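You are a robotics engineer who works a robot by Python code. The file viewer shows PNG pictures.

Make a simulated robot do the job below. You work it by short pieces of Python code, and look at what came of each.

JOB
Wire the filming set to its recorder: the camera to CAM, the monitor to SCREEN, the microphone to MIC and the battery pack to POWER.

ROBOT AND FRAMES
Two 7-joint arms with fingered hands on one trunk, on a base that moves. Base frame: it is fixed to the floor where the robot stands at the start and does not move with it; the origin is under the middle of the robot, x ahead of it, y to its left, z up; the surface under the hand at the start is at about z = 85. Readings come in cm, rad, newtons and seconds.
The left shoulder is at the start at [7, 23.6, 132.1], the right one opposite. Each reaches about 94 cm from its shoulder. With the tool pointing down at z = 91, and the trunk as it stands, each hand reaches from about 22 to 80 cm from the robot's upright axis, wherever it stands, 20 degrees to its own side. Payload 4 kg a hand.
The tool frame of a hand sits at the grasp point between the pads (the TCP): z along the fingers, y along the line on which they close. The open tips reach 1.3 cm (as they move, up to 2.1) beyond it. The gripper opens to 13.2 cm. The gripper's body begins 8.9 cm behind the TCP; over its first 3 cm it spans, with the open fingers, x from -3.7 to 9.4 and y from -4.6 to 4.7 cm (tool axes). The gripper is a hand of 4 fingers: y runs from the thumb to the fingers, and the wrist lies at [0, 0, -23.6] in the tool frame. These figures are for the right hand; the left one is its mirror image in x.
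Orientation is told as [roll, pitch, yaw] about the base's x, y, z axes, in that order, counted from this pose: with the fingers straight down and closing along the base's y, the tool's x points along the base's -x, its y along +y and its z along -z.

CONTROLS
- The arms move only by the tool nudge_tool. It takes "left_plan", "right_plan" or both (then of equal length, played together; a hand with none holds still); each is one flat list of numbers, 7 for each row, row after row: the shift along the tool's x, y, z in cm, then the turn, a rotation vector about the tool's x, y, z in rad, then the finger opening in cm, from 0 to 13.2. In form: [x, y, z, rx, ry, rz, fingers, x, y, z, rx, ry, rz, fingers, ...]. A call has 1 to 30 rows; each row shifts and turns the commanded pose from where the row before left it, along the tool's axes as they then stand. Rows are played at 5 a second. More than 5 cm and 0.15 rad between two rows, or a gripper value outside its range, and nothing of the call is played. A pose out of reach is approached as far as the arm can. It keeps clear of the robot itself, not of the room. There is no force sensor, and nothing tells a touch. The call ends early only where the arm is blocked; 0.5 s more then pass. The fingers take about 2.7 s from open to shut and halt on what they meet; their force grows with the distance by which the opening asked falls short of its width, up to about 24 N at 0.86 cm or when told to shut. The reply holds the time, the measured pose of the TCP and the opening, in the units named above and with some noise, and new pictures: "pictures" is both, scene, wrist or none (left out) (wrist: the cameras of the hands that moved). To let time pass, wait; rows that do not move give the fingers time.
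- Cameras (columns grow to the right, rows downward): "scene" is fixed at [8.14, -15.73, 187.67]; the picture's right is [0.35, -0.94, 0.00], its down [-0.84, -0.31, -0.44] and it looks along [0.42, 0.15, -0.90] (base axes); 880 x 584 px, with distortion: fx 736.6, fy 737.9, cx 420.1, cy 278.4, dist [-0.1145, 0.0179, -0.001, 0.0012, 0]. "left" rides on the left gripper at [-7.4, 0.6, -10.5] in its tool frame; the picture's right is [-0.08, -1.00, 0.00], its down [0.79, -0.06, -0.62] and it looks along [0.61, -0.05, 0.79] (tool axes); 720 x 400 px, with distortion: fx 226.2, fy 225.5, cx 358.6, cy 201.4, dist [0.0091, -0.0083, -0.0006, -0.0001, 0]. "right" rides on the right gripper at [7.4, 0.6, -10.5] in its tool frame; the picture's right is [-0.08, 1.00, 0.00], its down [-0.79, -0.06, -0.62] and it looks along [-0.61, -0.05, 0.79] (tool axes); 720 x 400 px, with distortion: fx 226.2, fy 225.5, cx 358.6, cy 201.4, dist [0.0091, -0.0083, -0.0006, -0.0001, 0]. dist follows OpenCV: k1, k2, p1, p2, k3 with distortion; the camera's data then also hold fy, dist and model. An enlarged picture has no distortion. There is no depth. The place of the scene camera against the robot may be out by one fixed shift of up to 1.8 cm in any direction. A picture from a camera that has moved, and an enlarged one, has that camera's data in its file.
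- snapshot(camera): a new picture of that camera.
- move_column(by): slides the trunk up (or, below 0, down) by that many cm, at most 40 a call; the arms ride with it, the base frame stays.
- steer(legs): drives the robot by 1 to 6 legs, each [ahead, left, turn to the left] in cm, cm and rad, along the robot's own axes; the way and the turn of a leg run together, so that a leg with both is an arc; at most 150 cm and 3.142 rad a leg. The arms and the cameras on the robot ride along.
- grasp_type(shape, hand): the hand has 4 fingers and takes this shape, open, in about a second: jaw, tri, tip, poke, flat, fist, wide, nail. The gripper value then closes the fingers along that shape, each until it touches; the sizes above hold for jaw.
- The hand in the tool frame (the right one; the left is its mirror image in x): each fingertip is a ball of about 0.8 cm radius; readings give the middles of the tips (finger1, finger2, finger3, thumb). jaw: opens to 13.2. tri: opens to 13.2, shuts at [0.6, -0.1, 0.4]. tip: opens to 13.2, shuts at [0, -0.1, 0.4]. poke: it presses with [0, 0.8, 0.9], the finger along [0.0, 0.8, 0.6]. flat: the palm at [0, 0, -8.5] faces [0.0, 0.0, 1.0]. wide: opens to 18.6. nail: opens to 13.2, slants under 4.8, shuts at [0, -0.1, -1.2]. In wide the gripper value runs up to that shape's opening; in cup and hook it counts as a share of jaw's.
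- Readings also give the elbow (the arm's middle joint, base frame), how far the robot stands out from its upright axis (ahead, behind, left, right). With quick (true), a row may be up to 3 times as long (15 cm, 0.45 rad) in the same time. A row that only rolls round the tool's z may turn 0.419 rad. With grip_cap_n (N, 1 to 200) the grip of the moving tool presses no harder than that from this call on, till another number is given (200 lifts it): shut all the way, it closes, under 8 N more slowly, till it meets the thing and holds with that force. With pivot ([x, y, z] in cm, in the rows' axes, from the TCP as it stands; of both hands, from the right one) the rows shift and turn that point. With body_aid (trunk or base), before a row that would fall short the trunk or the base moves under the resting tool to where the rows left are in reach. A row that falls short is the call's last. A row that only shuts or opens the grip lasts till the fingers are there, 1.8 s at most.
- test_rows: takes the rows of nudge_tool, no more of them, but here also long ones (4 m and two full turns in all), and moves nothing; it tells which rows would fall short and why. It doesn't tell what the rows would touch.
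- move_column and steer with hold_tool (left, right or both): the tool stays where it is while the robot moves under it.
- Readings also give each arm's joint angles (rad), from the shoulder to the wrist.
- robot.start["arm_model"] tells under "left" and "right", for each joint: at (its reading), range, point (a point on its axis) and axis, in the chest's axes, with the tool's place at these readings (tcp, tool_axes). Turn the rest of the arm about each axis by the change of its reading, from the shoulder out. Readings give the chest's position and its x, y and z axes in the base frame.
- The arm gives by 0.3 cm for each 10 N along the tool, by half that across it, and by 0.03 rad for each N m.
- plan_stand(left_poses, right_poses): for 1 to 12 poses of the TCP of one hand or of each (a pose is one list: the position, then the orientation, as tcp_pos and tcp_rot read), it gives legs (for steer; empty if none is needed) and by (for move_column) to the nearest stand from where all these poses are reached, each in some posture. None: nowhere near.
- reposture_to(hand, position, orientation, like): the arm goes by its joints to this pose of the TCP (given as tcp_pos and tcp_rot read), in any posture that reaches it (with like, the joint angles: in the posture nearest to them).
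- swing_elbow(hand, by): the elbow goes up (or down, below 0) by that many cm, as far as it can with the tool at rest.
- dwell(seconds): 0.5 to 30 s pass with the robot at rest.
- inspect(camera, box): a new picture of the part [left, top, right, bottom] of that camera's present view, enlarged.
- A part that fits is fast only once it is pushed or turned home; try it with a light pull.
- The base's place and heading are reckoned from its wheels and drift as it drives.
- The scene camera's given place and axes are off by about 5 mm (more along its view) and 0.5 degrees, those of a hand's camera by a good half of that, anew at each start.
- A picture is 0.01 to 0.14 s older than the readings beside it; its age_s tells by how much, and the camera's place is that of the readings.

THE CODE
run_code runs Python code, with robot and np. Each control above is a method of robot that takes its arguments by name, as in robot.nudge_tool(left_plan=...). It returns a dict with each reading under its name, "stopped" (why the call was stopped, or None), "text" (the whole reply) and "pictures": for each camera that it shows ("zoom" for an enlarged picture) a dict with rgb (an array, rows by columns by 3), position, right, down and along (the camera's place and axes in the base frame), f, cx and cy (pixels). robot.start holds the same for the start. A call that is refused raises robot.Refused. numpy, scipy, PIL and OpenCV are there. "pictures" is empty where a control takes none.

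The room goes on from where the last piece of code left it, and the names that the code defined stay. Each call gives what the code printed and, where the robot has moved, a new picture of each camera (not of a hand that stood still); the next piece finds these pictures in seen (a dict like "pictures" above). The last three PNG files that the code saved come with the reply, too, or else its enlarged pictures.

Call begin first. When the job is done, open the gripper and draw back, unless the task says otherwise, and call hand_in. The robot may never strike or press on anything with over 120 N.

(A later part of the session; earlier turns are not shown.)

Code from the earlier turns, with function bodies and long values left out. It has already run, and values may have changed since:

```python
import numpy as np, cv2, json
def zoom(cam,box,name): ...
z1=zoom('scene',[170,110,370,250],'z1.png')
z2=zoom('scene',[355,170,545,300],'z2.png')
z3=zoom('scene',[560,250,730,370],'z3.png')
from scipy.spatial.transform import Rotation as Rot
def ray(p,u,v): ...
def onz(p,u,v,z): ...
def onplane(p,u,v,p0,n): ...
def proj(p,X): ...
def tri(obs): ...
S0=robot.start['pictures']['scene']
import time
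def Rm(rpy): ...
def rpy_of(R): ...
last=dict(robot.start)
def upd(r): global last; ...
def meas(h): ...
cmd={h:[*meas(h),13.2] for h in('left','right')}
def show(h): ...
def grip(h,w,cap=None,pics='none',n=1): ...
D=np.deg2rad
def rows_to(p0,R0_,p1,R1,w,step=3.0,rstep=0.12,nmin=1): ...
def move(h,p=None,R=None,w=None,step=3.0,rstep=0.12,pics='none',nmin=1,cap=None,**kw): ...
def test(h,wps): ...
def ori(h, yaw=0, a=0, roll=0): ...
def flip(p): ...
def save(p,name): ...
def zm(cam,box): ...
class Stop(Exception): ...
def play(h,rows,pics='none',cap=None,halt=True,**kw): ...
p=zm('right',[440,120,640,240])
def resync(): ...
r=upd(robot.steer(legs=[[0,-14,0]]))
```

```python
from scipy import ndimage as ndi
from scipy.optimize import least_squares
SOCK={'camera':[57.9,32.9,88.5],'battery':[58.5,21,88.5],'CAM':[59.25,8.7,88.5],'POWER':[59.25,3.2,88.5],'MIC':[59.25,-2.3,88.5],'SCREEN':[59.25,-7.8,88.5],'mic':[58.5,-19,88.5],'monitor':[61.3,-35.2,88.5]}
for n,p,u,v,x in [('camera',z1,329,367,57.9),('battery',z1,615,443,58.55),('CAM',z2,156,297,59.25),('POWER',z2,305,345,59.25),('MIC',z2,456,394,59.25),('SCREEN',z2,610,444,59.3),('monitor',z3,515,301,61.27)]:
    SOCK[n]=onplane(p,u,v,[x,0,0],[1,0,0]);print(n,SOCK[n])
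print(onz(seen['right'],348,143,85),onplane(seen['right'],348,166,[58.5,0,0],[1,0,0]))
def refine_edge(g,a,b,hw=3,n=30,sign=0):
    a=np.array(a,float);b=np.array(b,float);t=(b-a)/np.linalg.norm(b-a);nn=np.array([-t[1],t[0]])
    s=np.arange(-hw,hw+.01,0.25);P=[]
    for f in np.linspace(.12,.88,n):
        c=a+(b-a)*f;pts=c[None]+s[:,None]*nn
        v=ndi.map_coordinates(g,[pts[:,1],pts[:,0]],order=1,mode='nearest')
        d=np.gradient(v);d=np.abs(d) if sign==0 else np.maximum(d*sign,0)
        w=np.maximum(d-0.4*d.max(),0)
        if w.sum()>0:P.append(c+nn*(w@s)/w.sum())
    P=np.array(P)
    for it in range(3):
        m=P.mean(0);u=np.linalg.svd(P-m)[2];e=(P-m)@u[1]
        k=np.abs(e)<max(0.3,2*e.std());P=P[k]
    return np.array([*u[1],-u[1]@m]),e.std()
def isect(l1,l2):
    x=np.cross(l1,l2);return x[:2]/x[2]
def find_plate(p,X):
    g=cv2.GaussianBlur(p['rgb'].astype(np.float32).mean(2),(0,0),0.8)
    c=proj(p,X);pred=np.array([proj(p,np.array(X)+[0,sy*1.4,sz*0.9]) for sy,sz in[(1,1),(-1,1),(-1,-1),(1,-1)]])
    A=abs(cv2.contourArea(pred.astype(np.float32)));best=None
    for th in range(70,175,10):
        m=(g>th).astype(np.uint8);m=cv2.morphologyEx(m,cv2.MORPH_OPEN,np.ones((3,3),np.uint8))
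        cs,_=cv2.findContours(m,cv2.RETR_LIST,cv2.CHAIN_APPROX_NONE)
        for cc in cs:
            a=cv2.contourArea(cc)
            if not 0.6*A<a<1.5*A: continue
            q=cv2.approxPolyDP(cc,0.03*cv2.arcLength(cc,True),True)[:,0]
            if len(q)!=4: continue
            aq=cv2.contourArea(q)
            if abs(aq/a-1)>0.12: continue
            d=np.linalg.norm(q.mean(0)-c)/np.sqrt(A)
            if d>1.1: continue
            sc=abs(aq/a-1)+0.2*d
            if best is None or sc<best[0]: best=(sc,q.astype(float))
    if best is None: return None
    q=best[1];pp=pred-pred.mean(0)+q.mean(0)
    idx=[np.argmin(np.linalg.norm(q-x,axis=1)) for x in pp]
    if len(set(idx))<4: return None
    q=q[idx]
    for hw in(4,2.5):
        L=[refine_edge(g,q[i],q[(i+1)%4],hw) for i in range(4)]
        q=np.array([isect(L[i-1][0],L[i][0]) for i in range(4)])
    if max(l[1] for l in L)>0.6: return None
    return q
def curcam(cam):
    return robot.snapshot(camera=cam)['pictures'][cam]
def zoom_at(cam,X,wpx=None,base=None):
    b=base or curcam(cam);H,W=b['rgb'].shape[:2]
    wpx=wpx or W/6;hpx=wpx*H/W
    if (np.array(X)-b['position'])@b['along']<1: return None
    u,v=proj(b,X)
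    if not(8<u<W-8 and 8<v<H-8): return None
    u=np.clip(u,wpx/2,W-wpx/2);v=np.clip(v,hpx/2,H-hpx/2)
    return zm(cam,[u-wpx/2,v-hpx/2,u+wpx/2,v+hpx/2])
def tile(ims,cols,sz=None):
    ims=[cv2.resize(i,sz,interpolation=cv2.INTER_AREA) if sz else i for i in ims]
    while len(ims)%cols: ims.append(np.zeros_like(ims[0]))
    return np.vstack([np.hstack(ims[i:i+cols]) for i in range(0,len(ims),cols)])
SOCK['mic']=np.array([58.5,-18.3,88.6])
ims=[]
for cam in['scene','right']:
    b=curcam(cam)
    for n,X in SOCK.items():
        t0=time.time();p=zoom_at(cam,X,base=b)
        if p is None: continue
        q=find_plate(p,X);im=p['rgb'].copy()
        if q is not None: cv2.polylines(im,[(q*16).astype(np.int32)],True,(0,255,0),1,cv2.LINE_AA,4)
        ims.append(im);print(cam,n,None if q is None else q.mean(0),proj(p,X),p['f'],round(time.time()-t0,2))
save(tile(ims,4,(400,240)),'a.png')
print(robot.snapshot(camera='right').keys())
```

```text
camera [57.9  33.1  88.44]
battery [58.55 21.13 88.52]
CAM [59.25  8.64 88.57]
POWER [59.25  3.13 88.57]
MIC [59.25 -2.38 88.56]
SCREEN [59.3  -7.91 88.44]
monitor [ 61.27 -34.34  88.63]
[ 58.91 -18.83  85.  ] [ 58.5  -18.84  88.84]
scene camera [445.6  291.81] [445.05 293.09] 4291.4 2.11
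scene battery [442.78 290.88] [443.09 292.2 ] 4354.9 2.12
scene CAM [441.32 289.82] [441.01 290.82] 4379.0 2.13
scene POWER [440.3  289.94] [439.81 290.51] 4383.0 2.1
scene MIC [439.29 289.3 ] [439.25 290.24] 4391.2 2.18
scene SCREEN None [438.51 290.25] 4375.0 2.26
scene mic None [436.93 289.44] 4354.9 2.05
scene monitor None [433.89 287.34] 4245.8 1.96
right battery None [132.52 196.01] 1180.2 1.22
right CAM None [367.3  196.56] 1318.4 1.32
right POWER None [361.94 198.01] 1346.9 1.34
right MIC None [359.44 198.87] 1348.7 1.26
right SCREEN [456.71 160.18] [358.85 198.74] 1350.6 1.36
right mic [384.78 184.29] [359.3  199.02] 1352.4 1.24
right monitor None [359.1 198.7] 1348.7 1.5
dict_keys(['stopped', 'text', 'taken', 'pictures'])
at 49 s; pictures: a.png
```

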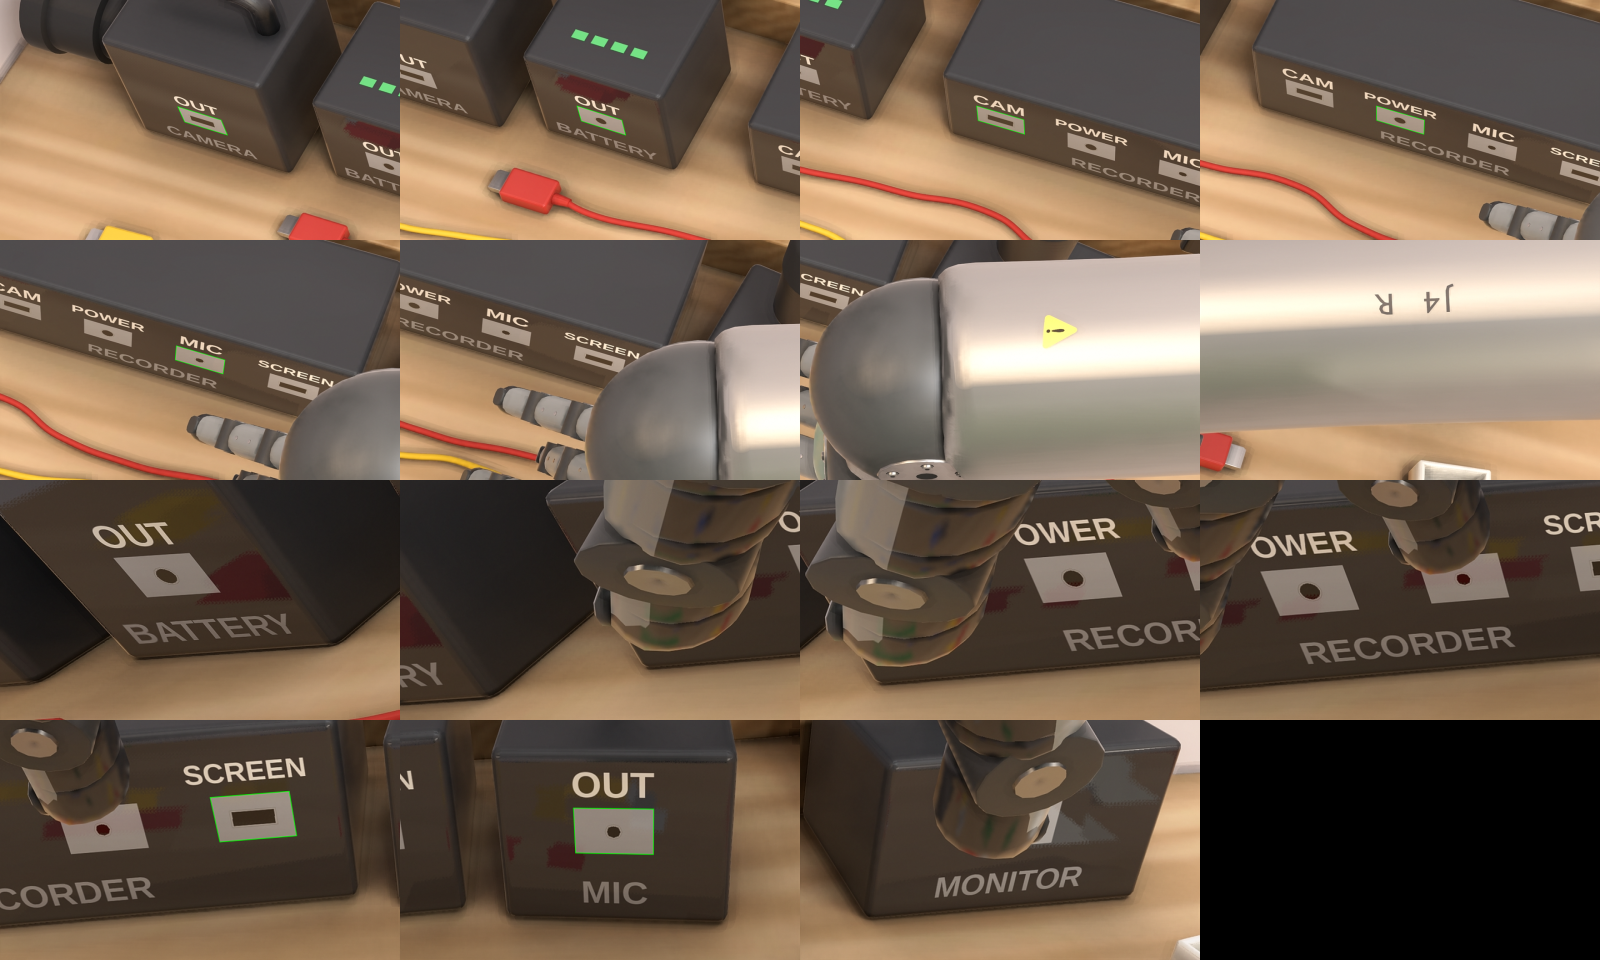

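```python
np.set_printoptions(precision=3,suppress=True,linewidth=170)
for i in range(4):
    b=curcam('right');print(b['position'],b['along']*100,b['right']*100)
for i in range(4):
    r=upd(robot.dwell(seconds=0.5));b=curcam('right');print(r['right_tcp_pos'],r['right_tcp_rot'],r['right_joint angles'],b['position'],b['along']*100,r['robot x, y, heading'],r['chest position'])
AM=robot.start['arm_model']
def fk(h,q,chest=None):
    m=AM[h];R=np.eye(3);t=np.zeros(3);pts=[]
    for i in range(7):
        ax=np.array(m['axis'][i]);ax=ax/np.linalg.norm(ax);pt=np.array(m['point'][i])
        pts.append(R@pt+t)
        Ri=Rot.from_rotvec(ax*(q[i]-m['at'][i])).as_matrix()
        t=t+R@(pt-Ri@pt);R=R@Ri
    p=R@np.array(m['tcp'])+t;Rt=R@np.array(m['tool_axes']).T
    if chest is None: chest=(np.array(last['chest position']),np.array(last['chest axes']).T)
    c,C=chest
    return C@p+c,C@Rt,np.array(pts)@C.T+c
for h in cmd:
    p,R,pts=fk(h,last[h+'_joint angles']);print(h,p,last[h+'_tcp_pos'],rpy_of(R),last[h+'_tcp_rot'],pts[3],last[h+'_elbow'])
```

```text
[ 36.94 -16.59 104.57] [ 88.98  -4.89 -45.38] [ 7.35 99.67  3.67]
[ 36.94 -16.59 104.57] [ 88.98  -4.89 -45.38] [ 7.35 99.67  3.67]
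[ 36.94 -16.59 104.57] [ 88.98  -4.89 -45.38] [ 7.35 99.67  3.67]
[ 36.94 -16.59 104.57] [ 88.98  -4.89 -45.38] [ 7.35 99.67  3.67]
[47.88, -16.76, 98.14] [0.003, -0.435, -0.005] [1.904, 0.152, -2.08, 2.11, -1.159, -0.354, 1.915] [ 36.88 -16.4  104.39] [ 88.89  -4.94 -45.54] [0.06, -14.22, 0.0] [0.62, -13.72, 132.08]
[47.87, -16.75, 98.14] [0.003, -0.435, -0.005] [1.904, 0.152, -2.08, 2.11, -1.159, -0.354, 1.915] [ 36.88 -16.39 104.39] [ 88.88  -4.93 -45.55] [0.06, -14.22, 0.0] [0.62, -13.7, 132.08]
[47.87, -16.77, 98.14] [0.003, -0.435, -0.005] [1.904, 0.152, -2.08, 2.11, -1.159, -0.354, 1.915] [ 36.88 -16.4  104.39] [ 88.88  -4.94 -45.55] [0.06, -14.22, 0.0] [0.62, -13.72, 132.08]
[47.88, -16.77, 98.14] [0.003, -0.435, -0.005] [1.904, 0.152, -2.08, 2.11, -1.159, -0.354, 1.915] [ 36.89 -16.4  104.39] [ 88.88  -4.94 -45.55] [0.06, -14.22, 0.0] [0.62, -13.72, 132.08]
left [ 58.44   12.813 116.464] [58.89, 12.86, 116.18] [0.001 0.005 3.139] [0.001, 0.003, 3.136] [ 32.145  25.961 150.272] [32.07, 25.9, 150.22]
right [ 47.699 -16.829  98.406] [47.88, -16.77, 98.14] [ 0.003 -0.44  -0.005] [0.003, -0.435, -0.005] [ 40.439 -39.836 142.054] [40.09, -40.02, 142.07]
at 51 s; pictures: scene
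```

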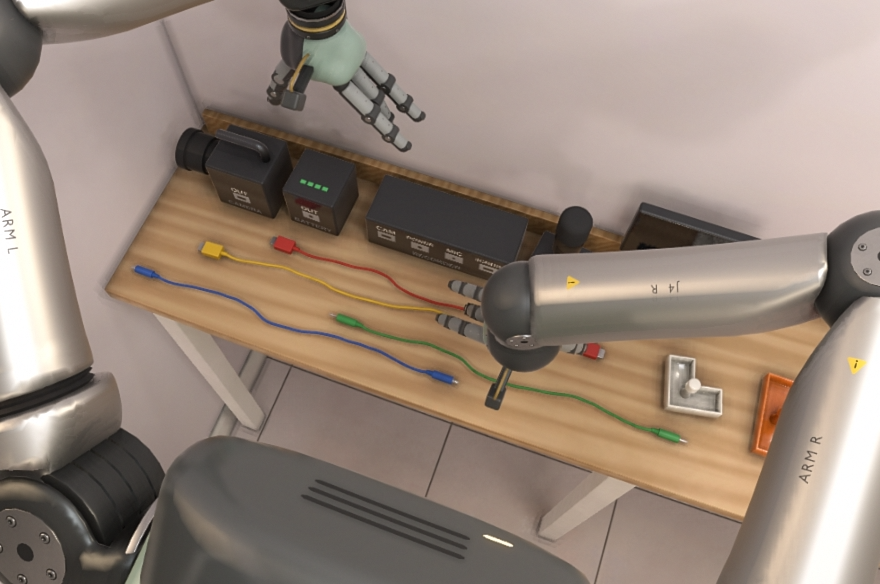

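```python
SOCKS={k:np.array(v) for k,v in SOCK.items()}   # scene-camera frame
SOCK={k:np.array(v)+[0.2,-1.3,0.1] for k,v in SOCKS.items()};SOCK['mic']=np.array([58.9,-18.7,88.6])
VIEWS=[]
def strip(p): return {k:v for k,v in p.items() if k!='rgb'}
def survey(h,names=None,maxd=40,keep=True):
    upd(robot.dwell(seconds=0.6));b=curcam(h)
    v={'h':h,'cam':strip(b),'tcp':meas(h) if h!='scene' else None,'cmd':(cmd[h][0].copy(),cmd[h][1].copy()) if h!='scene' else None,'obs':[],'ims':[]}
    if h!='scene': v['q']=list(last[h+'_joint angles']);v['chest']=(np.array(last['chest position']),np.array(last['chest axes']).T)
    for n in names or SOCK:
        X=(SOCKS if h=='scene' else SOCK)[n]
        if h!='scene' and np.linalg.norm(X-b['position'])>maxd: continue
        p=zoom_at(h,X,base=b)
        if p is None: continue
        q=find_plate(p,X)
        if q is not None: v['obs'].append((n,strip(p),q))
    if keep: VIEWS.append(v)
    print(h,cmd[h][0] if h!='scene' else '',[o[0] for o in v['obs']],last[h+'_elbow'] if h!='scene' else '')
    return v
for pos,yaw,a,roll in [([48,-13,95],0,25,0),([52,-9,92],0,25,0),([51,-2,92],0,25,0),([47,-1,97],0,10,0),([49,-5,95],25,25,0),([49,-3,95],-25,25,0),([49,-6,96],0,38,0),([49,-6,96],0,25,18),([49,-6,96],0,25,-18)]:
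    move('right',pos,ori('right',yaw,a,roll));survey('right',['CAM','POWER','MIC','SCREEN','mic'])
```

```text
right [ 48. -13.  95.] ['MIC', 'SCREEN', 'mic'] [41.43, -35.6, 139.24]
right [52. -9. 92.] ['MIC', 'SCREEN'] [41.43, -32.09, 136.32]
right [51. -2. 92.] ['CAM', 'POWER', 'MIC', 'SCREEN'] [39.83, -26.0, 134.59]
right [47. -1. 97.] ['CAM', 'POWER', 'MIC', 'SCREEN'] [40.09, -27.49, 137.23]
right [49. -5. 95.] ['CAM', 'POWER', 'MIC', 'SCREEN', 'mic'] [41.43, -35.1, 137.52]
right [49. -3. 95.] ['CAM', 'POWER', 'MIC', 'SCREEN', 'mic'] [38.26, -22.52, 135.31]
right [49. -6. 96.] ['CAM', 'POWER', 'MIC', 'SCREEN', 'mic'] [39.37, -25.93, 138.39]
right [49. -6. 96.] ['CAM', 'POWER', 'MIC', 'SCREEN'] [41.48, -38.73, 138.14]
right [49. -6. 96.] ['POWER', 'MIC', 'SCREEN', 'mic'] [37.43, -21.25, 137.41]
at 69 s; pictures: scene, right, 147_zoom.png, 148_zoom.png, 149_zoom.png
```

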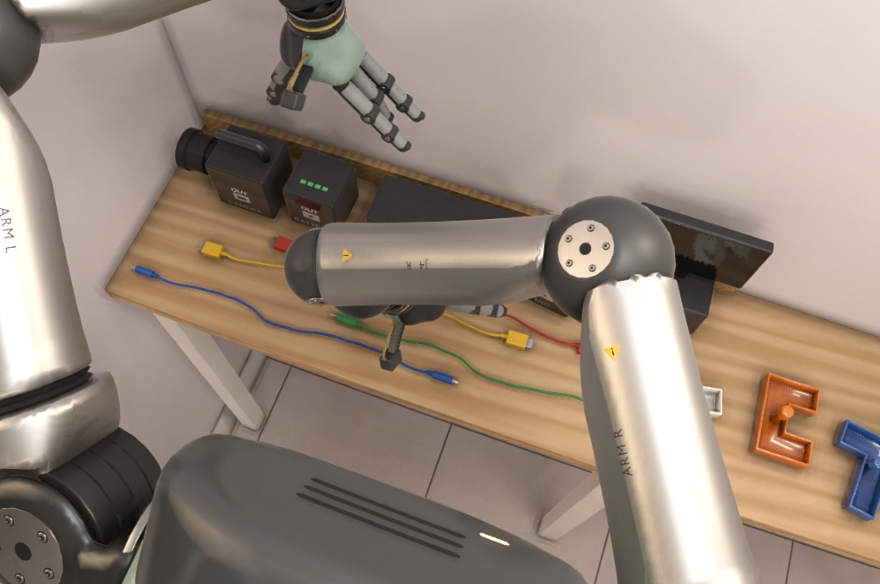

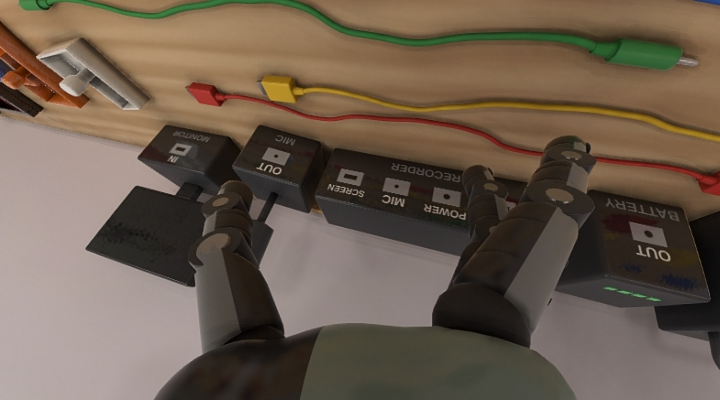

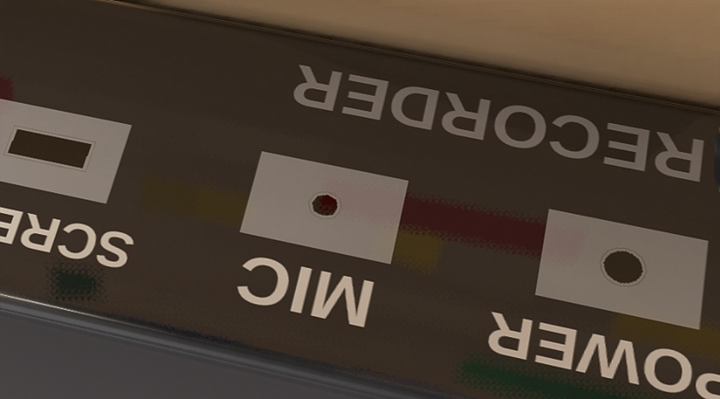

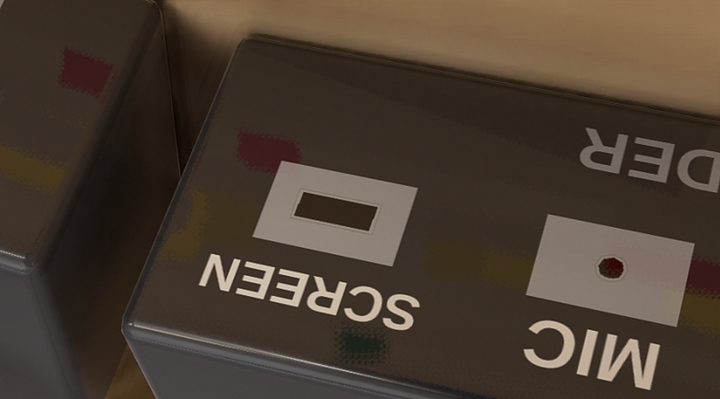

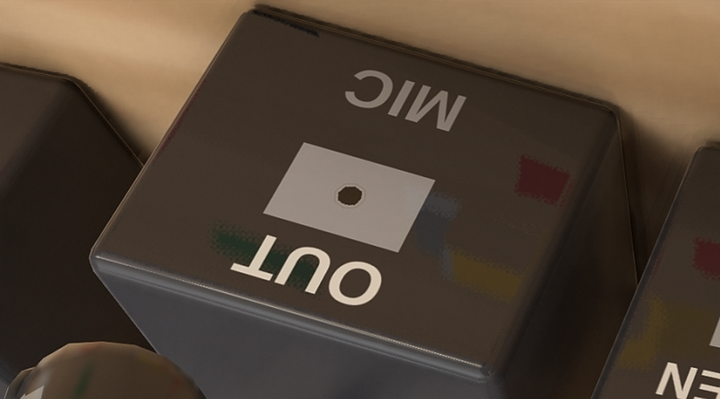

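```python
def camR(c): 
    M=np.array([c['right'],c['down'],c['along']],float).T
    return Rot.from_matrix(M).as_matrix()
def nomcam(h):
    s=1 if h=='right' else -1
    R=np.array([[-0.08,s*1.0,0],[-0.79*s,-0.06,-0.62],[-0.61*s,-0.05,0.79]]).T
    return np.array([7.4*s,0.6,-10.5]),Rot.from_matrix(R).as_matrix()
def vpose(v,src):
    h=v['h']
    if src=='cam' or h=='scene': return np.array(v['cam']['position']),camR(v['cam'])
    if src=='tcp': p,R=v['tcp']
    if src=='cmd': p,R=v['cmd']
    if src=='fk': p,R,_=fk(h,v['q'],v['chest'])
    t,Rc=nomcam(h);return p+R@t,R@Rc
def corners(X,w,hh,yaw=0):
    e=np.array([-np.sin(yaw),np.cos(yaw),0])
    return np.array([np.array(X)+sy*w/2*e+[0,0,sz*hh/2] for sy,sz in[(1,1),(-1,1),(-1,-1),(1,-1)]])
def projc(pos,R,p,X,h):
    c=(X-pos)@R;s=1 if h=='scene' else -1
    return np.c_[p['cx']+s*p['f']*c[:,0]/c[:,2],p['cy']+s*p['f']*c[:,1]/c[:,2]],c[:,2]
def BA(views,src,pv=None,names=None):
    names=sorted({o[0] for v in views for o in v['obs']});hs=sorted({v['h'] for v in views})
    x0=np.r_[2.8,1.8,0,np.concatenate([SOCK[n] for n in names]),np.zeros(6*len(hs)),np.zeros(6*len(views)) if pv else []]
    P=[vpose(v,src) for v in views];o1=3+3*len(names);o2=o1+6*len(hs)
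    def f(x,parts=False):
        r=[]
        for i,v in enumerate(views):
            d=x[o1+6*hs.index(v['h']):][:6];pos,R=P[i]
            pos=pos+R@d[:3];R=R@Rot.from_rotvec(d[3:]).as_matrix()
            if pv:
                e=x[o2+6*i:][:6];pos=pos+e[:3];R=Rot.from_rotvec(e[3:]).as_matrix()@R
            for n,p,q in v['obs']:
                uv,z=projc(pos,R,p,corners(x[3+3*names.index(n):][:3],x[0],x[1],x[2]),v['h'])
                r.append(((uv-q)*(z[:,None]/p['f']*10 if not pv else 1/0.3)).ravel())
        r=np.concatenate(r)
        if parts: return r
        pri=[x[o1:o2]/np.tile([.3]*3+[.005]*3,len(hs))*(0.3 if not pv else 1)]
        if pv: pri.append(x[o2:]/np.tile([pv[0]]*3+[pv[1]]*3,len(views)))
        return np.r_[r,np.concatenate(pri)]
    s=least_squares(f,x0,loss='soft_l1',x_scale='jac');x=s.x
    print(src,'rms',np.sqrt(np.mean(f(x,True)**2)),'plate',x[:3])
    out={'sock':{n:x[3+3*i:][:3] for i,n in enumerate(names)},'mount':{h:x[o1+6*i:][:6] for i,h in enumerate(hs)},'plate':x[:3],'pv':x[o2:].reshape(-1,6)}
    print(out['sock']);print(out['mount'])
    if pv: print(out['pv']*[1,1,1,100,100,100])
    return out
for src in['cam','tcp','cmd','fk']: o=BA(VIEWS,src)
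for src in['cam','cmd']: o=BA(VIEWS,src,pv=(0.1,0.003))
for v in VIEWS:
    p,R=v['tcp'];pc,Rc=v['cmd'];print(p-pc,Rot.from_matrix(R@Rc.T).as_rotvec()*100,Rc.T@(v['cam']['position']-pc),R.T@(v['cam']['position']-p))
```

```text
cam rms 0.5180946692515949 plate [ 2.854  1.839 -0.023]
{'CAM': array([59.398,  6.76 , 88.702]), 'MIC': array([59.289, -4.145, 88.762]), 'POWER': array([59.367,  1.295, 88.711]), 'SCREEN': array([59.259, -9.577, 88.774]), 'mic': array([ 57.928, -18.655,  88.834])}
{'right': array([ 0.026, -0.276, -0.758, -0.003,  0.002,  0.003])}
tcp rms 0.6250879801593776 plate [ 2.836  1.828 -0.005]
{'CAM': array([59.165,  6.804, 88.901]), 'MIC': array([59.269, -4.004, 88.994]), 'POWER': array([59.2  ,  1.387, 88.971]), 'SCREEN': array([59.338, -9.41 , 89.029]), 'mic': array([ 58.172, -18.573,  89.131])}
{'right': array([-0.034, -0.081, -0.754, -0.006,  0.009, -0.01 ])}
cmd rms 0.6051991563305443 plate [ 2.839  1.84  -0.018]
{'CAM': array([58.912,  6.721, 88.868]), 'MIC': array([58.83 , -4.121, 88.972]), 'POWER': array([58.863,  1.283, 88.927]), 'SCREEN': array([58.788, -9.519, 89.019]), 'mic': array([ 57.518, -18.588,  89.064])}
{'right': array([ 0.249,  0.034, -1.005,  0.007, -0.   , -0.002])}
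fk rms 0.6622009023066374 plate [ 2.812  1.813 -0.012]
{'CAM': array([58.811,  6.698, 89.401]), 'MIC': array([58.835, -4.063, 89.42 ]), 'POWER': array([58.79 ,  1.292, 89.434]), 'SCREEN': array([58.904, -9.411, 89.408]), 'mic': array([ 57.701, -18.382,  89.45 ])}
{'right': array([-0.444,  0.259, -0.65 ,  0.001,  0.022, -0.002])}
cam rms 7.259945788437013 plate [ 2.794  1.815 -0.008]
{'CAM': array([59.17 ,  6.551, 88.927]), 'MIC': array([59.128, -4.161, 88.916]), 'POWER': array([59.149,  1.194, 88.92 ]), 'SCREEN': array([59.071, -9.509, 88.932]), 'mic': array([ 57.479, -18.35 ,  89.053])}
{'right': array([ 0.059, -0.116, -0.589,  0.001,  0.001,  0.005])}
[[ 0.156  0.005 -0.078  0.041  0.338  0.462]
 [-0.031  0.06   0.019 -0.026 -0.007 -0.014]
 [ 0.034 -0.001 -0.028 -0.183  0.006 -0.19 ]
 [-0.004 -0.033  0.063  0.061 -0.055 -0.303]
 [-0.025 -0.087  0.011  0.161 -0.056  0.279]
 [ 0.013 -0.024 -0.028  0.123  0.01  -0.386]
 [-0.046  0.046 -0.007  0.079 -0.086  0.121]
 [ 0.045  0.014 -0.003 -0.056 -0.039  0.119]
 [-0.099  0.01   0.047 -0.098 -0.033 -0.096]]
cmd rms 7.2262188255753435 plate [ 2.793  1.814 -0.007]
{'CAM': array([58.836,  6.491, 89.244]), 'MIC': array([58.805, -4.219, 89.231]), 'POWER': array([58.82 ,  1.134, 89.236]), 'SCREEN': array([58.753, -9.565, 89.247]), 'mic': array([ 57.17 , -18.404,  89.369])}
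{'right': array([ 0.085,  0.037, -0.889, -0.001,  0.003,  0.005])}
[[ 0.098  0.033 -0.086  0.372  0.304  0.278]
 [-0.033 -0.011  0.048  0.108 -0.032 -0.174]
 [ 0.121  0.134  0.071  0.059 -0.102 -0.434]
 [ 0.083 -0.047 -0.086  0.015  0.043 -0.151]
 [-0.068 -0.15   0.036  0.051  0.118  0.334]
 [-0.04   0.075 -0.033 -0.465  0.007  0.125]
 [ 0.005 -0.022  0.06  -0.02  -0.036 -0.046]
 [-0.031 -0.008 -0.013  0.091 -0.114  0.11 ]
 [-0.078 -0.005 -0.012 -0.298 -0.063 -0.073]]
[0.   0.21 0.02] [ 0.272  0.133 -0.373] [  7.385   0.74  -10.428] [  7.409   0.506 -10.4  ]
[ 0.26  0.15 -0.1 ] [ 0.272  0.133 -0.173] [  7.287   0.62  -10.449] [  7.496   0.468 -10.638]
[0.35 0.28 0.04] [ 0.272  0.133 -0.173] [  7.163   0.85  -10.479] [  7.512   0.568 -10.58 ]
[ 0.23  0.15 -0.18] [ 0.099  0.153 -0.083] [  7.139   0.7   -10.306] [  7.351   0.551 -10.512]
[-0.09 -0.02 -0.  ] [-0.058  0.34  -0.191] [  7.315   0.525 -10.495] [  7.269   0.49  -10.432]
[0.12 0.31 0.03] [-0.441 -0.09   0.364] [  7.447   0.914 -10.468] [  7.408   0.6   -10.452]
[ 0.12  0.29 -0.03] [-0.079  0.523 -0.161] [  7.259   0.65  -10.443] [  7.391   0.337 -10.503]
[ 0.14  0.21 -0.07] [-0.103  0.078  0.062] [  7.411   0.578 -10.418] [  7.492   0.397 -10.59 ]
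[ 0.23  0.18 -0.03] [-0.307 -0.284 -0.163] [  7.324   0.823 -10.369] [  7.521   0.596 -10.461]
at 69 s; pictures: none, as the robot has not moved
```

```python
o=BA(VIEWS,'cam',pv=(0.3,0.01))
def resid(views,o,src):
    for i,v in enumerate(views):
        d=o['mount'][v['h']];pos,R=vpose(v,src);pos=pos+R@d[:3];R=R@Rot.from_rotvec(d[3:]).as_matrix()
        if len(o['pv']): e=o['pv'][i];pos=pos+e[:3];R=Rot.from_rotvec(e[3:]).as_matrix()@R
        for n,p,q in v['obs']:
            uv,z=projc(pos,R,p,corners(o['sock'][n],*o['plate']),v['h']);print(i,n,np.round((uv-q).ravel(),1),p['f'],round(p['cx'],1),round(p['cy'],1),p['position'])
resid(VIEWS,o,'cam')
```

```text
cam rms 7.1908994495970715 plate [ 2.76   1.792 -0.007]
{'CAM': array([59.292,  6.373, 88.959]), 'MIC': array([59.264, -4.206, 88.946]), 'POWER': array([59.278,  1.082, 88.951]), 'SCREEN': array([59.211, -9.488, 88.962]), 'mic': array([ 57.646, -18.217,  89.086])}
{'right': array([ 0.027, -0.041, -0.164,  0.001,  0.001,  0.003])}
[[ 0.218  0.069 -0.011  0.22   0.682  0.54 ]
 [-0.078  0.137  0.052  0.029 -0.019 -0.16 ]
 [-0.006 -0.043  0.003 -0.065 -0.002 -0.208]
 [ 0.029 -0.088  0.107  0.147 -0.027 -0.344]
 [-0.03  -0.22  -0.009  0.281 -0.073  0.311]
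 [ 0.041  0.048 -0.033  0.25  -0.043 -0.392]
 [-0.07   0.046 -0.11   0.229 -0.195  0.156]
 [ 0.039 -0.003 -0.008  0.076 -0.004  0.146]
 [-0.112  0.024  0.007  0.026 -0.092 -0.107]]
0 MIC [-0.6 -0.2 -0.1 -0.1  0.4  0.1 -0.  -0.1] 1346.9 874.9 109.7 [ 36.9  -12.26 101.33]
0 SCREEN [-0.3 -0.1  0.5  0.   0.9  0.4  0.2  0.1] 1348.7 579.9 125.7 [ 36.9  -12.26 101.33]
0 mic [-0.4  8.  -0.1 -3.1  0.1 -0.9 -0.2 10.8] 1348.7 82.3 146.4 [ 36.9  -12.26 101.33]
1 MIC [-0.1  0.   0.3  0.2  0.3  0.1 -0.1 -0.2] 1350.6 730.3 158.6 [40.98 -8.38 98.39]
1 SCREEN [-0.3 -0.2 -0.  -0.   0.1  0.1 -0.1 -0.1] 1348.7 369.7 177.0 [40.98 -8.38 98.39]
2 CAM [-0.  -0.1  0.  -0.  -0.   0.  -0.1 -0.1] 1346.9 963.5 165.3 [40.08 -1.15 98.47]
2 POWER [ 0.1  0.1 -0.1  0.3 -0.   0.1  0.1  0. ] 1348.7 612.7 188.4 [40.08 -1.15 98.47]
2 MIC [-0.2 -0.2  0.2 -0.1  0.2 -0.1 -0.1 -0.2] 1346.9 270.5 210.0 [40.08 -1.15 98.47]
2 SCREEN [-0.1  0.  -0.1  0.2  0.1  0.   0.  -0.1] 1350.6 -63.3 226.5 [40.08 -1.15 98.47]
3 CAM [-0.   0.1  0.   0.1  0.   0.1 -0.   0.1] 1348.7 809.0 245.7 [ 38.18  -0.3  105.91]
3 POWER [ 0.1 -0.2 -0.1 -0.1  0.1 -0.1  0.1 -0.1] 1346.9 532.2 261.8 [ 38.18  -0.3  105.91]
3 MIC [-0.2 -0.1  0.1 -0.   0.2 -0.1 -0.1 -0.3] 1350.6 261.5 277.2 [ 38.18  -0.3  105.91]
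3 SCREEN [-0.1  0.1 -0.1  0.2  0.   0.1  0.   0.1] 1350.6 -4.0 289.9 [ 38.18  -0.3  105.91]
4 CAM [ 0.4 -0.1 -0.1 -0.1 -0.  -0.1  0.4 -0.2] 1346.9 720.6 199.1 [ 38.75  -9.2  101.42]
4 POWER [-0.1  0.  -0.5  0.  -0.3  0.1  0.1  0. ] 1348.7 484.7 161.7 [ 38.75  -9.2  101.42]
4 MIC [-0.3  0.1  0.   0.2  0.3  0.3 -0.1  0.1] 1350.6 213.7 117.1 [ 38.75  -9.2  101.42]
4 SCREEN [-0.3 -0.3  0.2 -0.2  0.5  0.2  0.   0. ] 1348.7 -100.4 61.8 [ 38.75  -9.2  101.42]
4 mic [ 0.9 10.6 -0.1 -4.9 -0.5 -2.2  0.1 14.1] 1343.2 -789.8 -69.0 [ 38.75  -9.2  101.42]
5 CAM [-0.1 -0.1  0.3  0.   0.2  0.1 -0.3 -0.1] 1348.7 1292.2 -123.9 [ 39.26   2.55 101.34]
5 POWER [ 0.2 -0.1  0.1  0.1  0.   0.1  0.1 -0.1] 1348.7 895.8 -8.1 [ 39.26   2.55 101.34]
5 MIC [-0.3  0.2 -0.   0.3  0.1  0.2 -0.2 -0. ] 1350.6 576.5 84.3 [ 39.26   2.55 101.34]
5 SCREEN [-0.1 -0.2 -0.1 -0.  -0.1 -0.1  0.  -0.3] 1348.7 312.7 157.3 [ 39.26   2.55 101.34]
5 mic [12.   3.9 -0.3 -3.  -0.2 -1.8 11.5  6. ] 1346.9 -66.5 255.8 [ 39.26   2.55 101.34]
6 CAM [ 0.2  0.  -0.1  0.1 -0.1  0.   0.1 -0.1] 1350.6 1124.5 -140.5 [36.85 -5.35 99.76]
6 POWER [ 0.1 -0.1 -0.3 -0.  -0.2  0.  -0.  -0.2] 1352.4 809.4 -117.6 [36.85 -5.35 99.76]
6 MIC [-0.3  0.1  0.1  0.2  0.3  0.1 -0.1 -0.1] 1350.6 501.5 -96.2 [36.85 -5.35 99.76]
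6 SCREEN [-0.2 -0.1  0.1  0.   0.3  0.   0.1 -0.1] 1350.6 200.8 -79.2 [36.85 -5.35 99.76]
6 mic [ 6.4  4.5 -1.7 -4.8 -1.4 -3.   6.4  7.7] 1348.7 -317.1 -53.4 [36.85 -5.35 99.76]
7 CAM [ 0.1  0.  -0.   0.3 -0.1  0.3  0.  -0.1] 1350.6 903.4 -127.3 [ 37.88  -7.4  102.18]
7 POWER [ 0.  -0.2 -0.1  0.1 -0.1  0.1  0.  -0.2] 1352.4 647.3 -38.2 [ 37.88  -7.4  102.18]
7 MIC [-0.  -0.1  0.2 -0.   0.3 -0.1 -0.  -0.2] 1348.7 379.8 54.1 [ 37.88  -7.4  102.18]
7 SCREEN [-0.2 -0.  -0.1  0.1  0.1  0.2 -0.1 -0. ] 1348.7 100.8 146.4 [ 37.88  -7.4  102.18]
8 POWER [ 0.2 -0.  -0.2  0.1 -0.2  0.   0.2 -0.1] 1348.7 933.7 168.8 [ 37.98  -3.27 101.74]
8 MIC [-0.2 -0.1  0.   0.1  0.2  0.  -0.  -0.1] 1348.7 620.9 103.3 [ 37.98  -3.27 101.74]
8 SCREEN [-0.1 -0.1 -0.1  0.1  0.   0.1 -0.  -0. ] 1348.7 334.8 40.5 [ 37.98  -3.27 101.74]
8 mic [ 4.8  9.3 -0.1 -2.9 -0.5 -1.6  3.7 11.3] 1350.6 -122.3 -67.7 [ 37.98  -3.27 101.74]
at 69 s; pictures: none, as the robot has not moved
```

```python
DEV={'camera':'camera','battery':'battery','CAM':'rec','POWER':'rec','MIC':'rec','SCREEN':'rec','mic':'mic','monitor':'monitor'}
def BA(views,src,pv=None,verbose=True):
    names=sorted({o[0] for v in views for o in v['obs']});hs=sorted({v['h'] for v in views});devs=sorted({DEV[n] for n in names})
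    x0=np.r_[2.8,1.8,np.zeros(len(devs)),np.concatenate([SOCK[n] for n in names]),np.zeros(6*len(hs)),np.zeros(6*len(views)) if pv else []]
    P=[vpose(v,src) for v in views];o0=2+len(devs);o1=o0+3*len(names);o2=o1+6*len(hs)
    def f(x,parts=False):
        r=[]
        for i,v in enumerate(views):
            d=x[o1+6*hs.index(v['h']):][:6];pos,R=P[i]
            pos=pos+R@d[:3];R=R@Rot.from_rotvec(d[3:]).as_matrix()
            if pv and v['h']!='scene':
                e=x[o2+6*i:][:6];pos=pos+e[:3];R=Rot.from_rotvec(e[3:]).as_matrix()@R
            for n,p,q in v['obs']:
                uv,z=projc(pos,R,p,corners(x[o0+3*names.index(n):][:3],x[0],x[1],x[2+devs.index(DEV[n])]),v['h'])
                r.append(((uv-q)*(z[:,None]/p['f']*10 if not pv else 1/0.25)).ravel())
        r=np.concatenate(r)
        if parts: return r
        pri=[x[o1:o2]/np.concatenate([[.25]*3+[.005]*3 if h!='scene' else [1.5]*3+[.01]*3 for h in hs])*(0.5 if not pv else 1)]
        if pv: pri.append(x[o2:]/np.tile([pv[0]]*3+[pv[1]]*3,len(views)))
        return np.r_[r,np.concatenate(pri)]
    s=least_squares(f,x0,loss='soft_l1',f_scale=2,x_scale='jac');x=s.x
    out={'sock':{n:x[o0+3*i:][:3] for i,n in enumerate(names)},'mount':{h:x[o1+6*i:][:6] for i,h in enumerate(hs)},'plate':x[:2],'yaw':{d:x[2+i] for i,d in enumerate(devs)},'pv':x[o2:].reshape(-1,6),'res':f(x,True)}
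    print(src,'rms',np.sqrt(np.mean(f(x,True)**2)),'max',np.abs(out['res']).max(),'plate',x[:2],'yaw',{d:round(float(np.rad2deg(y)),2) for d,y in out['yaw'].items()})
    if verbose:
        print(out['sock']);print(out['mount'])
        if pv: print(out['pv']*[1,1,1,100,100,100])
    return out
for src in['cam','tcp','cmd']: o=BA(VIEWS,src)
for src in['cam','cmd']: o=BA(VIEWS,src,pv=(0.07,0.002))
```

```text
cam rms 0.40913415061678626 max 1.2426395565252437 plate [2.835 1.839] yaw {'mic': -8.61, 'rec': -0.04}
{'CAM': array([59.399,  6.749, 88.696]), 'MIC': array([59.283, -4.154, 88.77 ]), 'POWER': array([59.359,  1.284, 88.715]), 'SCREEN': array([59.247, -9.581, 88.788]), 'mic': array([ 58.008, -18.699,  88.799])}
{'right': array([ 0.035, -0.228, -0.754, -0.002,  0.001,  0.003])}
tcp rms 0.5217442475937321 max 1.1434601630806729 plate [2.815 1.829] yaw {'mic': -8.01, 'rec': 1.15}
{'CAM': array([59.164,  6.803, 88.895]), 'MIC': array([59.263, -3.997, 88.997]), 'POWER': array([59.191,  1.389, 88.973]), 'SCREEN': array([59.32 , -9.397, 89.044]), 'mic': array([ 58.213, -18.58 ,  89.107])}
{'right': array([ 0.011, -0.006, -0.739, -0.003,  0.008, -0.011])}
cmd rms 0.5063205726098581 max 1.4090083043663135 plate [2.817 1.837] yaw {'mic': -8.51, 'rec': 0.31}
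{'CAM': array([58.913,  6.725, 88.856]), 'MIC': array([58.819, -4.113, 88.964]), 'POWER': array([58.86 ,  1.289, 88.913]), 'SCREEN': array([58.766, -9.506, 89.021]), 'mic': array([ 57.568, -18.593,  89.029])}
{'right': array([ 0.271, -0.019, -0.995,  0.006, -0.001, -0.003])}
cam rms 0.5469887288592062 max 1.74768211794742 plate [2.814 1.83 ] yaw {'mic': -8.8, 'rec': -0.11}
{'CAM': array([59.342,  6.7  , 88.801]), 'MIC': array([59.333, -4.089, 88.796]), 'POWER': array([59.331,  1.302, 88.801]), 'SCREEN': array([59.322, -9.484, 88.797]), 'mic': array([ 58.113, -18.582,  88.77 ])}
{'right': array([ 0.084, -0.081, -0.552,  0.003,  0.002,  0.003])}
[[ 0.004  0.067 -0.03  -0.179  0.175 -0.077]
 [-0.002  0.02  -0.017  0.021 -0.063  0.073]
 [ 0.06  -0.012 -0.065 -0.098  0.007 -0.008]
 [ 0.005 -0.043  0.085  0.063 -0.112 -0.13 ]
 [-0.033 -0.053  0.056  0.013  0.032 -0.016]
 [ 0.018 -0.034 -0.03   0.214  0.04  -0.037]
 [-0.036  0.059 -0.017  0.117 -0.021  0.087]
 [ 0.054 -0.004 -0.019 -0.064 -0.037  0.124]
 [-0.072  0.005  0.049 -0.039 -0.075  0.023]]
cmd rms 0.5620006074366602 max 1.9010558217466382 plate [2.807 1.825] yaw {'mic': -8.69, 'rec': 0.01}
{'CAM': array([58.975,  6.629, 89.134]), 'MIC': array([58.987, -4.131, 89.13 ]), 'POWER': array([58.974,  1.245, 89.135]), 'SCREEN': array([58.988, -9.512, 89.131]), 'mic': array([ 57.802, -18.589,  89.102])}
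{'right': array([ 0.107,  0.075, -0.823,  0.001,  0.005,  0.002])}
[[-0.043  0.108 -0.038  0.171  0.152 -0.24 ]
 [-0.005 -0.042  0.016  0.164 -0.09  -0.052]
 [ 0.141  0.112  0.036  0.153 -0.106 -0.216]
 [ 0.095 -0.064 -0.069 -0.009 -0.     0.032]
 [-0.064 -0.112  0.089 -0.108  0.258  0.049]
 [-0.038  0.057 -0.036 -0.364  0.041  0.503]
 [ 0.023 -0.006  0.054  0.029  0.065 -0.061]
 [-0.014 -0.021 -0.03   0.08  -0.077  0.135]
 [-0.05  -0.013 -0.015 -0.225 -0.128  0.069]]
at 69 s; pictures: none, as the robot has not moved
```

```python
oR=BA(VIEWS,'cam',pv=(0.06,0.0015),verbose=False)
MOUNT={'right':oR['mount']['right'].copy(),'left':np.zeros(6)}
SOCK.update(oR['sock'])
move('right',[48,-10,97],ori('right',0,25))
def toolcam(h,p,mount=None):
    # camera dict in the TOOL frame for a (flipped) zoom p
    t,R=nomcam(h);d=MOUNT[h] if mount is None else mount
    t=t+R@d[:3];R=R@Rot.from_rotvec(d[3:]).as_matrix()
    q=dict(p);q['position']=t;q['right']=-R[:,0];q['down']=-R[:,1];q['along']=R[:,2];return q
def draw_ball(im,p,X,r,col):
    d=np.array(X)-p['position'];L=np.linalg.norm(d);d/=L;a=np.cross(d,[0.3,0.2,1]);a/=np.linalg.norm(a);b=np.cross(d,a)
    rr=r*L/np.sqrt(L*L-r*r)
    P=np.array([proj(p,X+rr*(np.cos(t)*a+np.sin(t)*b)) for t in np.linspace(0,2*np.pi,48)])
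    cv2.polylines(im,[(P*16).astype(np.int32)],True,col,1,cv2.LINE_AA,4)
ims=[];FT=[]
for w in[3.0,1.2]:
    r=grip('right',w,n=3);print(r['right_fingertips'],r['right_width'])
    p=zm('right',[290,140,430,218]);FT.append((p,r['right_fingertips']));im=p['rgb'].copy()
    for X in r['right_fingertips']:
        draw_ball(im,toolcam('right',p),np.array(X),0.8,(0,255,0));draw_ball(im,toolcam('right',p,np.zeros(6)),np.array(X),0.8,(255,0,0))
    ims.append(im)
save(cv2.resize(np.vstack(ims),None,fx=1.5,fy=1.5,interpolation=cv2.INTER_CUBIC),'a.png')
```

```text
cam rms 0.5516354386284723 max 1.8398958185999845 plate [2.816 1.831] yaw {'mic': -8.8, 'rec': -0.11}
[[2.31, 10.08, -1.0], [0.0, 2.31, 0.5], [-2.26, 10.11, -1.23], [-0.03, -2.5, 0.26]] 3.13
[[2.33, 10.23, -1.19], [0.08, 1.35, 0.53], [-2.29, 10.12, -0.99], [0.05, -1.48, 0.25]] 1.25
at 75 s; pictures: scene, right, a.png
```

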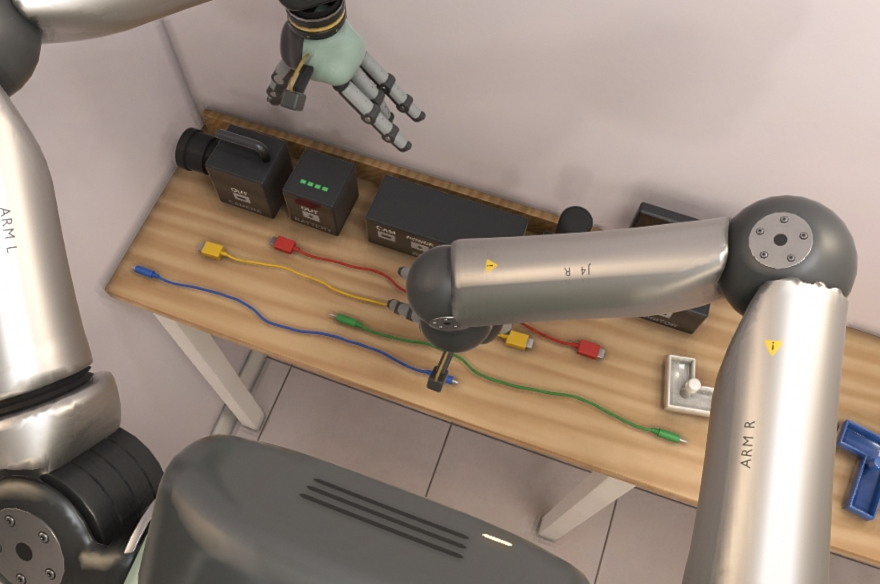

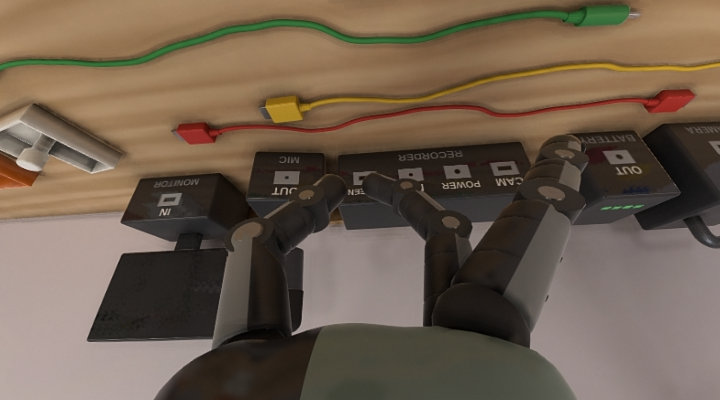

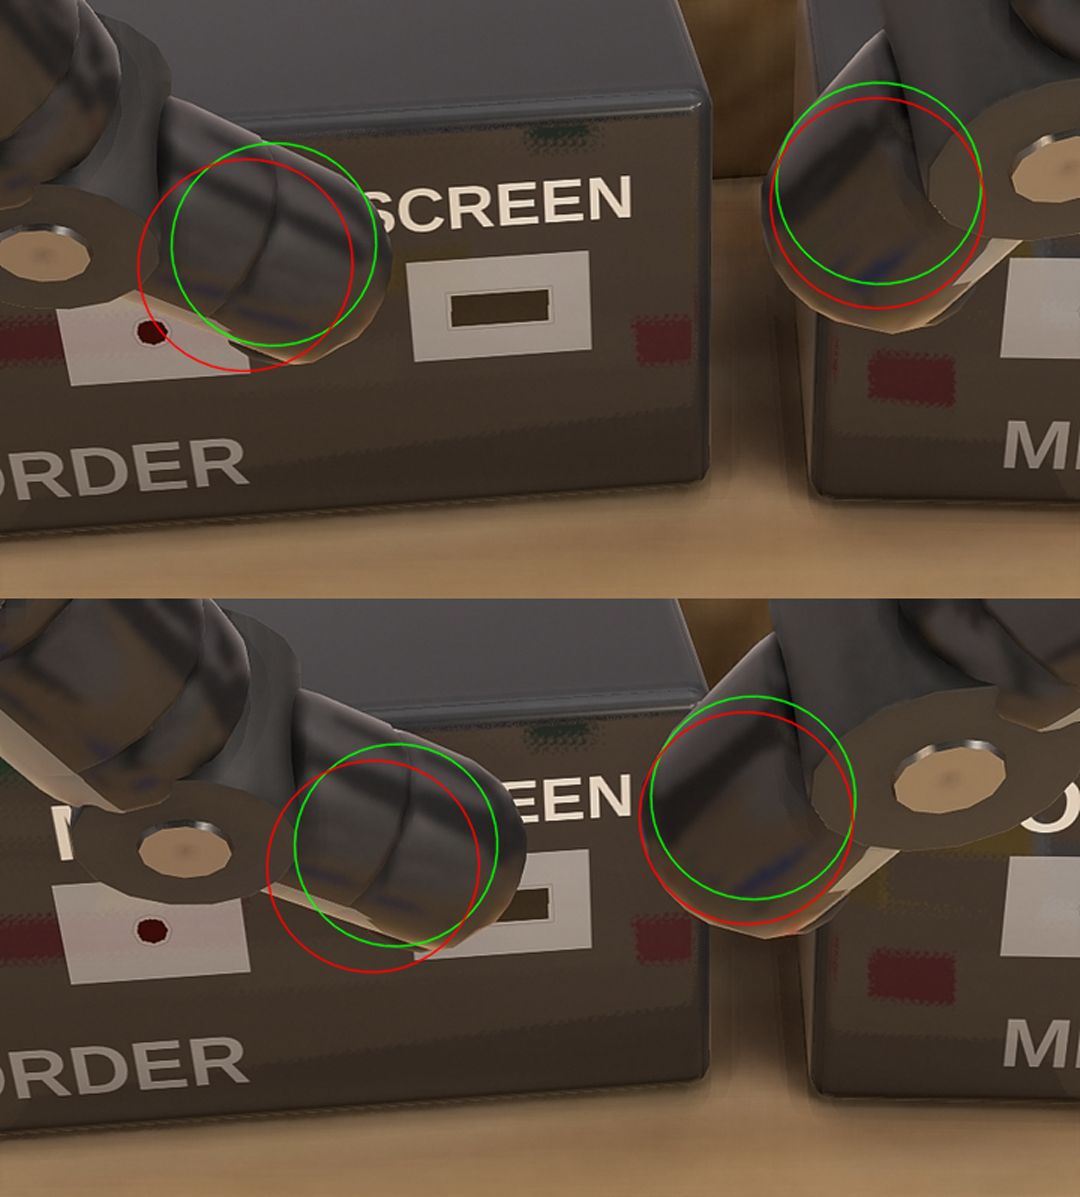

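```python
def chest_at(x,y,hd,z=132.1):
    C=Rot.from_euler('z',D(hd)).as_matrix();return np.array([x,y,z])+C@[0.5,0,0],C
def ik_all(h,p,R,chest,n=14,seed=0):
    rng=np.random.default_rng(seed);lo,hi=np.array(AM[h]['range']).T;out=[]
    def f(q):
        a,B,_=fk(h,q,chest);return np.r_[a-p,30*Rot.from_matrix(B@R.T).as_rotvec()]
    for i in range(n):
        s=least_squares(f,rng.uniform(lo+.05,hi-.05),bounds=(lo+.03,hi-.03),max_nfev=60)
        if np.abs(s.fun).max()<0.05: out.append((s.x,fk(h,s.x,chest)[2][3]))
    return out
for h,p,R,nm in [('left',[55.7,31.5,88.8],ori('left',0,25),'L camera'),('left',[56.3,19.5,88.8],ori('left',0,25),'L batt'),('right',[55.7,31.5,88.8],ori('right',0,25),'R camera'),('right',[41.7,41,86],ori('right',90,25),'R blueL'),('right',[49,32,86],ori('right',90,25),'R yelL')]:
    for b in [(0,-14,0),(0,-14,25),(0,-14,45)]:
        s=ik_all(h,np.array(p),R,chest_at(*b),n=10)
        s.sort(key=lambda t:t[1][1])
        print(nm,b,[np.round(e[1]).tolist() for e in s[:2]+s[-1:]],np.round(s[0][0],2) if s else '')
```

```text
L camera (0, -14, 0) [[25.0, 9.0, 102.0], [21.0, 11.0, 100.0], [16.0, 41.0, 119.0]] [ 0.48 -0.09  1.03  1.65 -1.24 -1.66 -1.36]
L camera (0, -14, 25) [[19.0, 11.0, 106.0], [14.0, 32.0, 111.0], [14.0, 32.0, 111.0]] [ 0.58 -0.28  0.17  1.3   0.89 -1.41 -2.97]
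L camera (0, -14, 45) [[14.0, 26.0, 116.0], [14.0, 27.0, 120.0], [15.0, 27.0, 121.0]] [ 1.02 -0.08 -0.73  0.66 -0.97 -0.77 -0.76]
L batt (0, -14, 0) [[21.0, 5.0, 100.0], [15.0, 8.0, 98.0], [20.0, 37.0, 115.0]] [ 0.33 -0.19  0.72  1.8  -1.3  -1.65 -1.01]
L batt (0, -14, 25) [[13.0, 11.0, 101.0], [17.0, 31.0, 113.0], [19.0, 34.0, 120.0]] [ 0.36 -0.16 -0.14  1.53 -0.12 -1.49 -1.71]
L batt (0, -14, 45) [[20.0, 22.0, 134.0], [14.0, 23.0, 115.0], [15.0, 25.0, 118.0]] [ 1.71 -0.32 -2.53  1.1  -0.36  0.19  0.93]
R camera (0, -14, 0) [] 
R camera (0, -14, 25) [] 
R camera (0, -14, 45) [[38.0, -3.0, 112.0], [39.0, -3.0, 112.0], [40.0, 0.0, 119.0]] [ 0.86 -0.06 -0.64  0.89 -0.45 -1.53  0.18]
R blueL (0, -14, 0) [] 
R blueL (0, -14, 25) [] 
R blueL (0, -14, 45) [[33.0, -3.0, 108.0], [33.0, -3.0, 108.0]] [ 0.7  -0.21 -0.35  0.92 -0.59 -1.17 -1.35]
R yelL (0, -14, 0) [] 
R yelL (0, -14, 25) [[35.0, -9.0, 115.0], [36.0, -7.0, 119.0], [38.0, -6.0, 126.0]] [ 0.9  -0.37 -0.49  0.53 -0.71 -0.95 -1.4 ]
R yelL (0, -14, 45) [[48.0, -10.0, 116.0], [49.0, -10.0, 117.0], [26.0, -5.0, 104.0]] [ 1.03  0.29 -1.16  1.11 -1.04 -0.47 -0.33]
at 75 s; pictures: none, as the robot has not moved
```

```python
grip('right',13.2,n=2)
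SOCK['monitor']=np.array([61.3,-36.1,88.8])
for pos,yaw,a,roll in [([50,-21,94],0,25,0),([51,-29,96],0,25,0),([53,-34,97],0,15,0),([50,-30,96],-25,30,0),([50,-27,96],20,30,0)]:
    move('right',pos,ori('right',yaw,a,roll));survey('right',['MIC','SCREEN','mic','monitor'])
move('right',[50,-32,100],ori('right',0,0));upd(robot.dwell(seconds=0.6))
TOPR=curcam('right');save(cv2.resize(flip(TOPR)['rgb'],None,fx=2,fy=2,interpolation=cv2.INTER_CUBIC),'a.png')
test('right',[([45,-55,112],ori('right',0,10))])
```

```text
right [ 50. -21.  94.] ['MIC', 'mic'] [40.62, -43.92, 138.28]
right [ 51. -29.  96.] ['mic', 'monitor'] [37.22, -53.09, 139.2]
right [ 53. -34.  97.] ['MIC', 'mic', 'monitor'] [34.55, -57.03, 140.17]
right [ 50. -30.  96.] ['SCREEN', 'mic', 'monitor'] [40.07, -46.03, 140.15]
right [ 50. -27.  96.] ['mic', 'monitor'] [35.15, -57.65, 137.25]
every row is in reach
right fingertips at the last pose, as now bent (base frame): [[42.6, -44.4, 112.8], [45.2, -47.3, 111.4], [47.1, -44.6, 113.4], [45.1, -62.3, 111.6]]
at 90 s; pictures: scene, right, a.png
```

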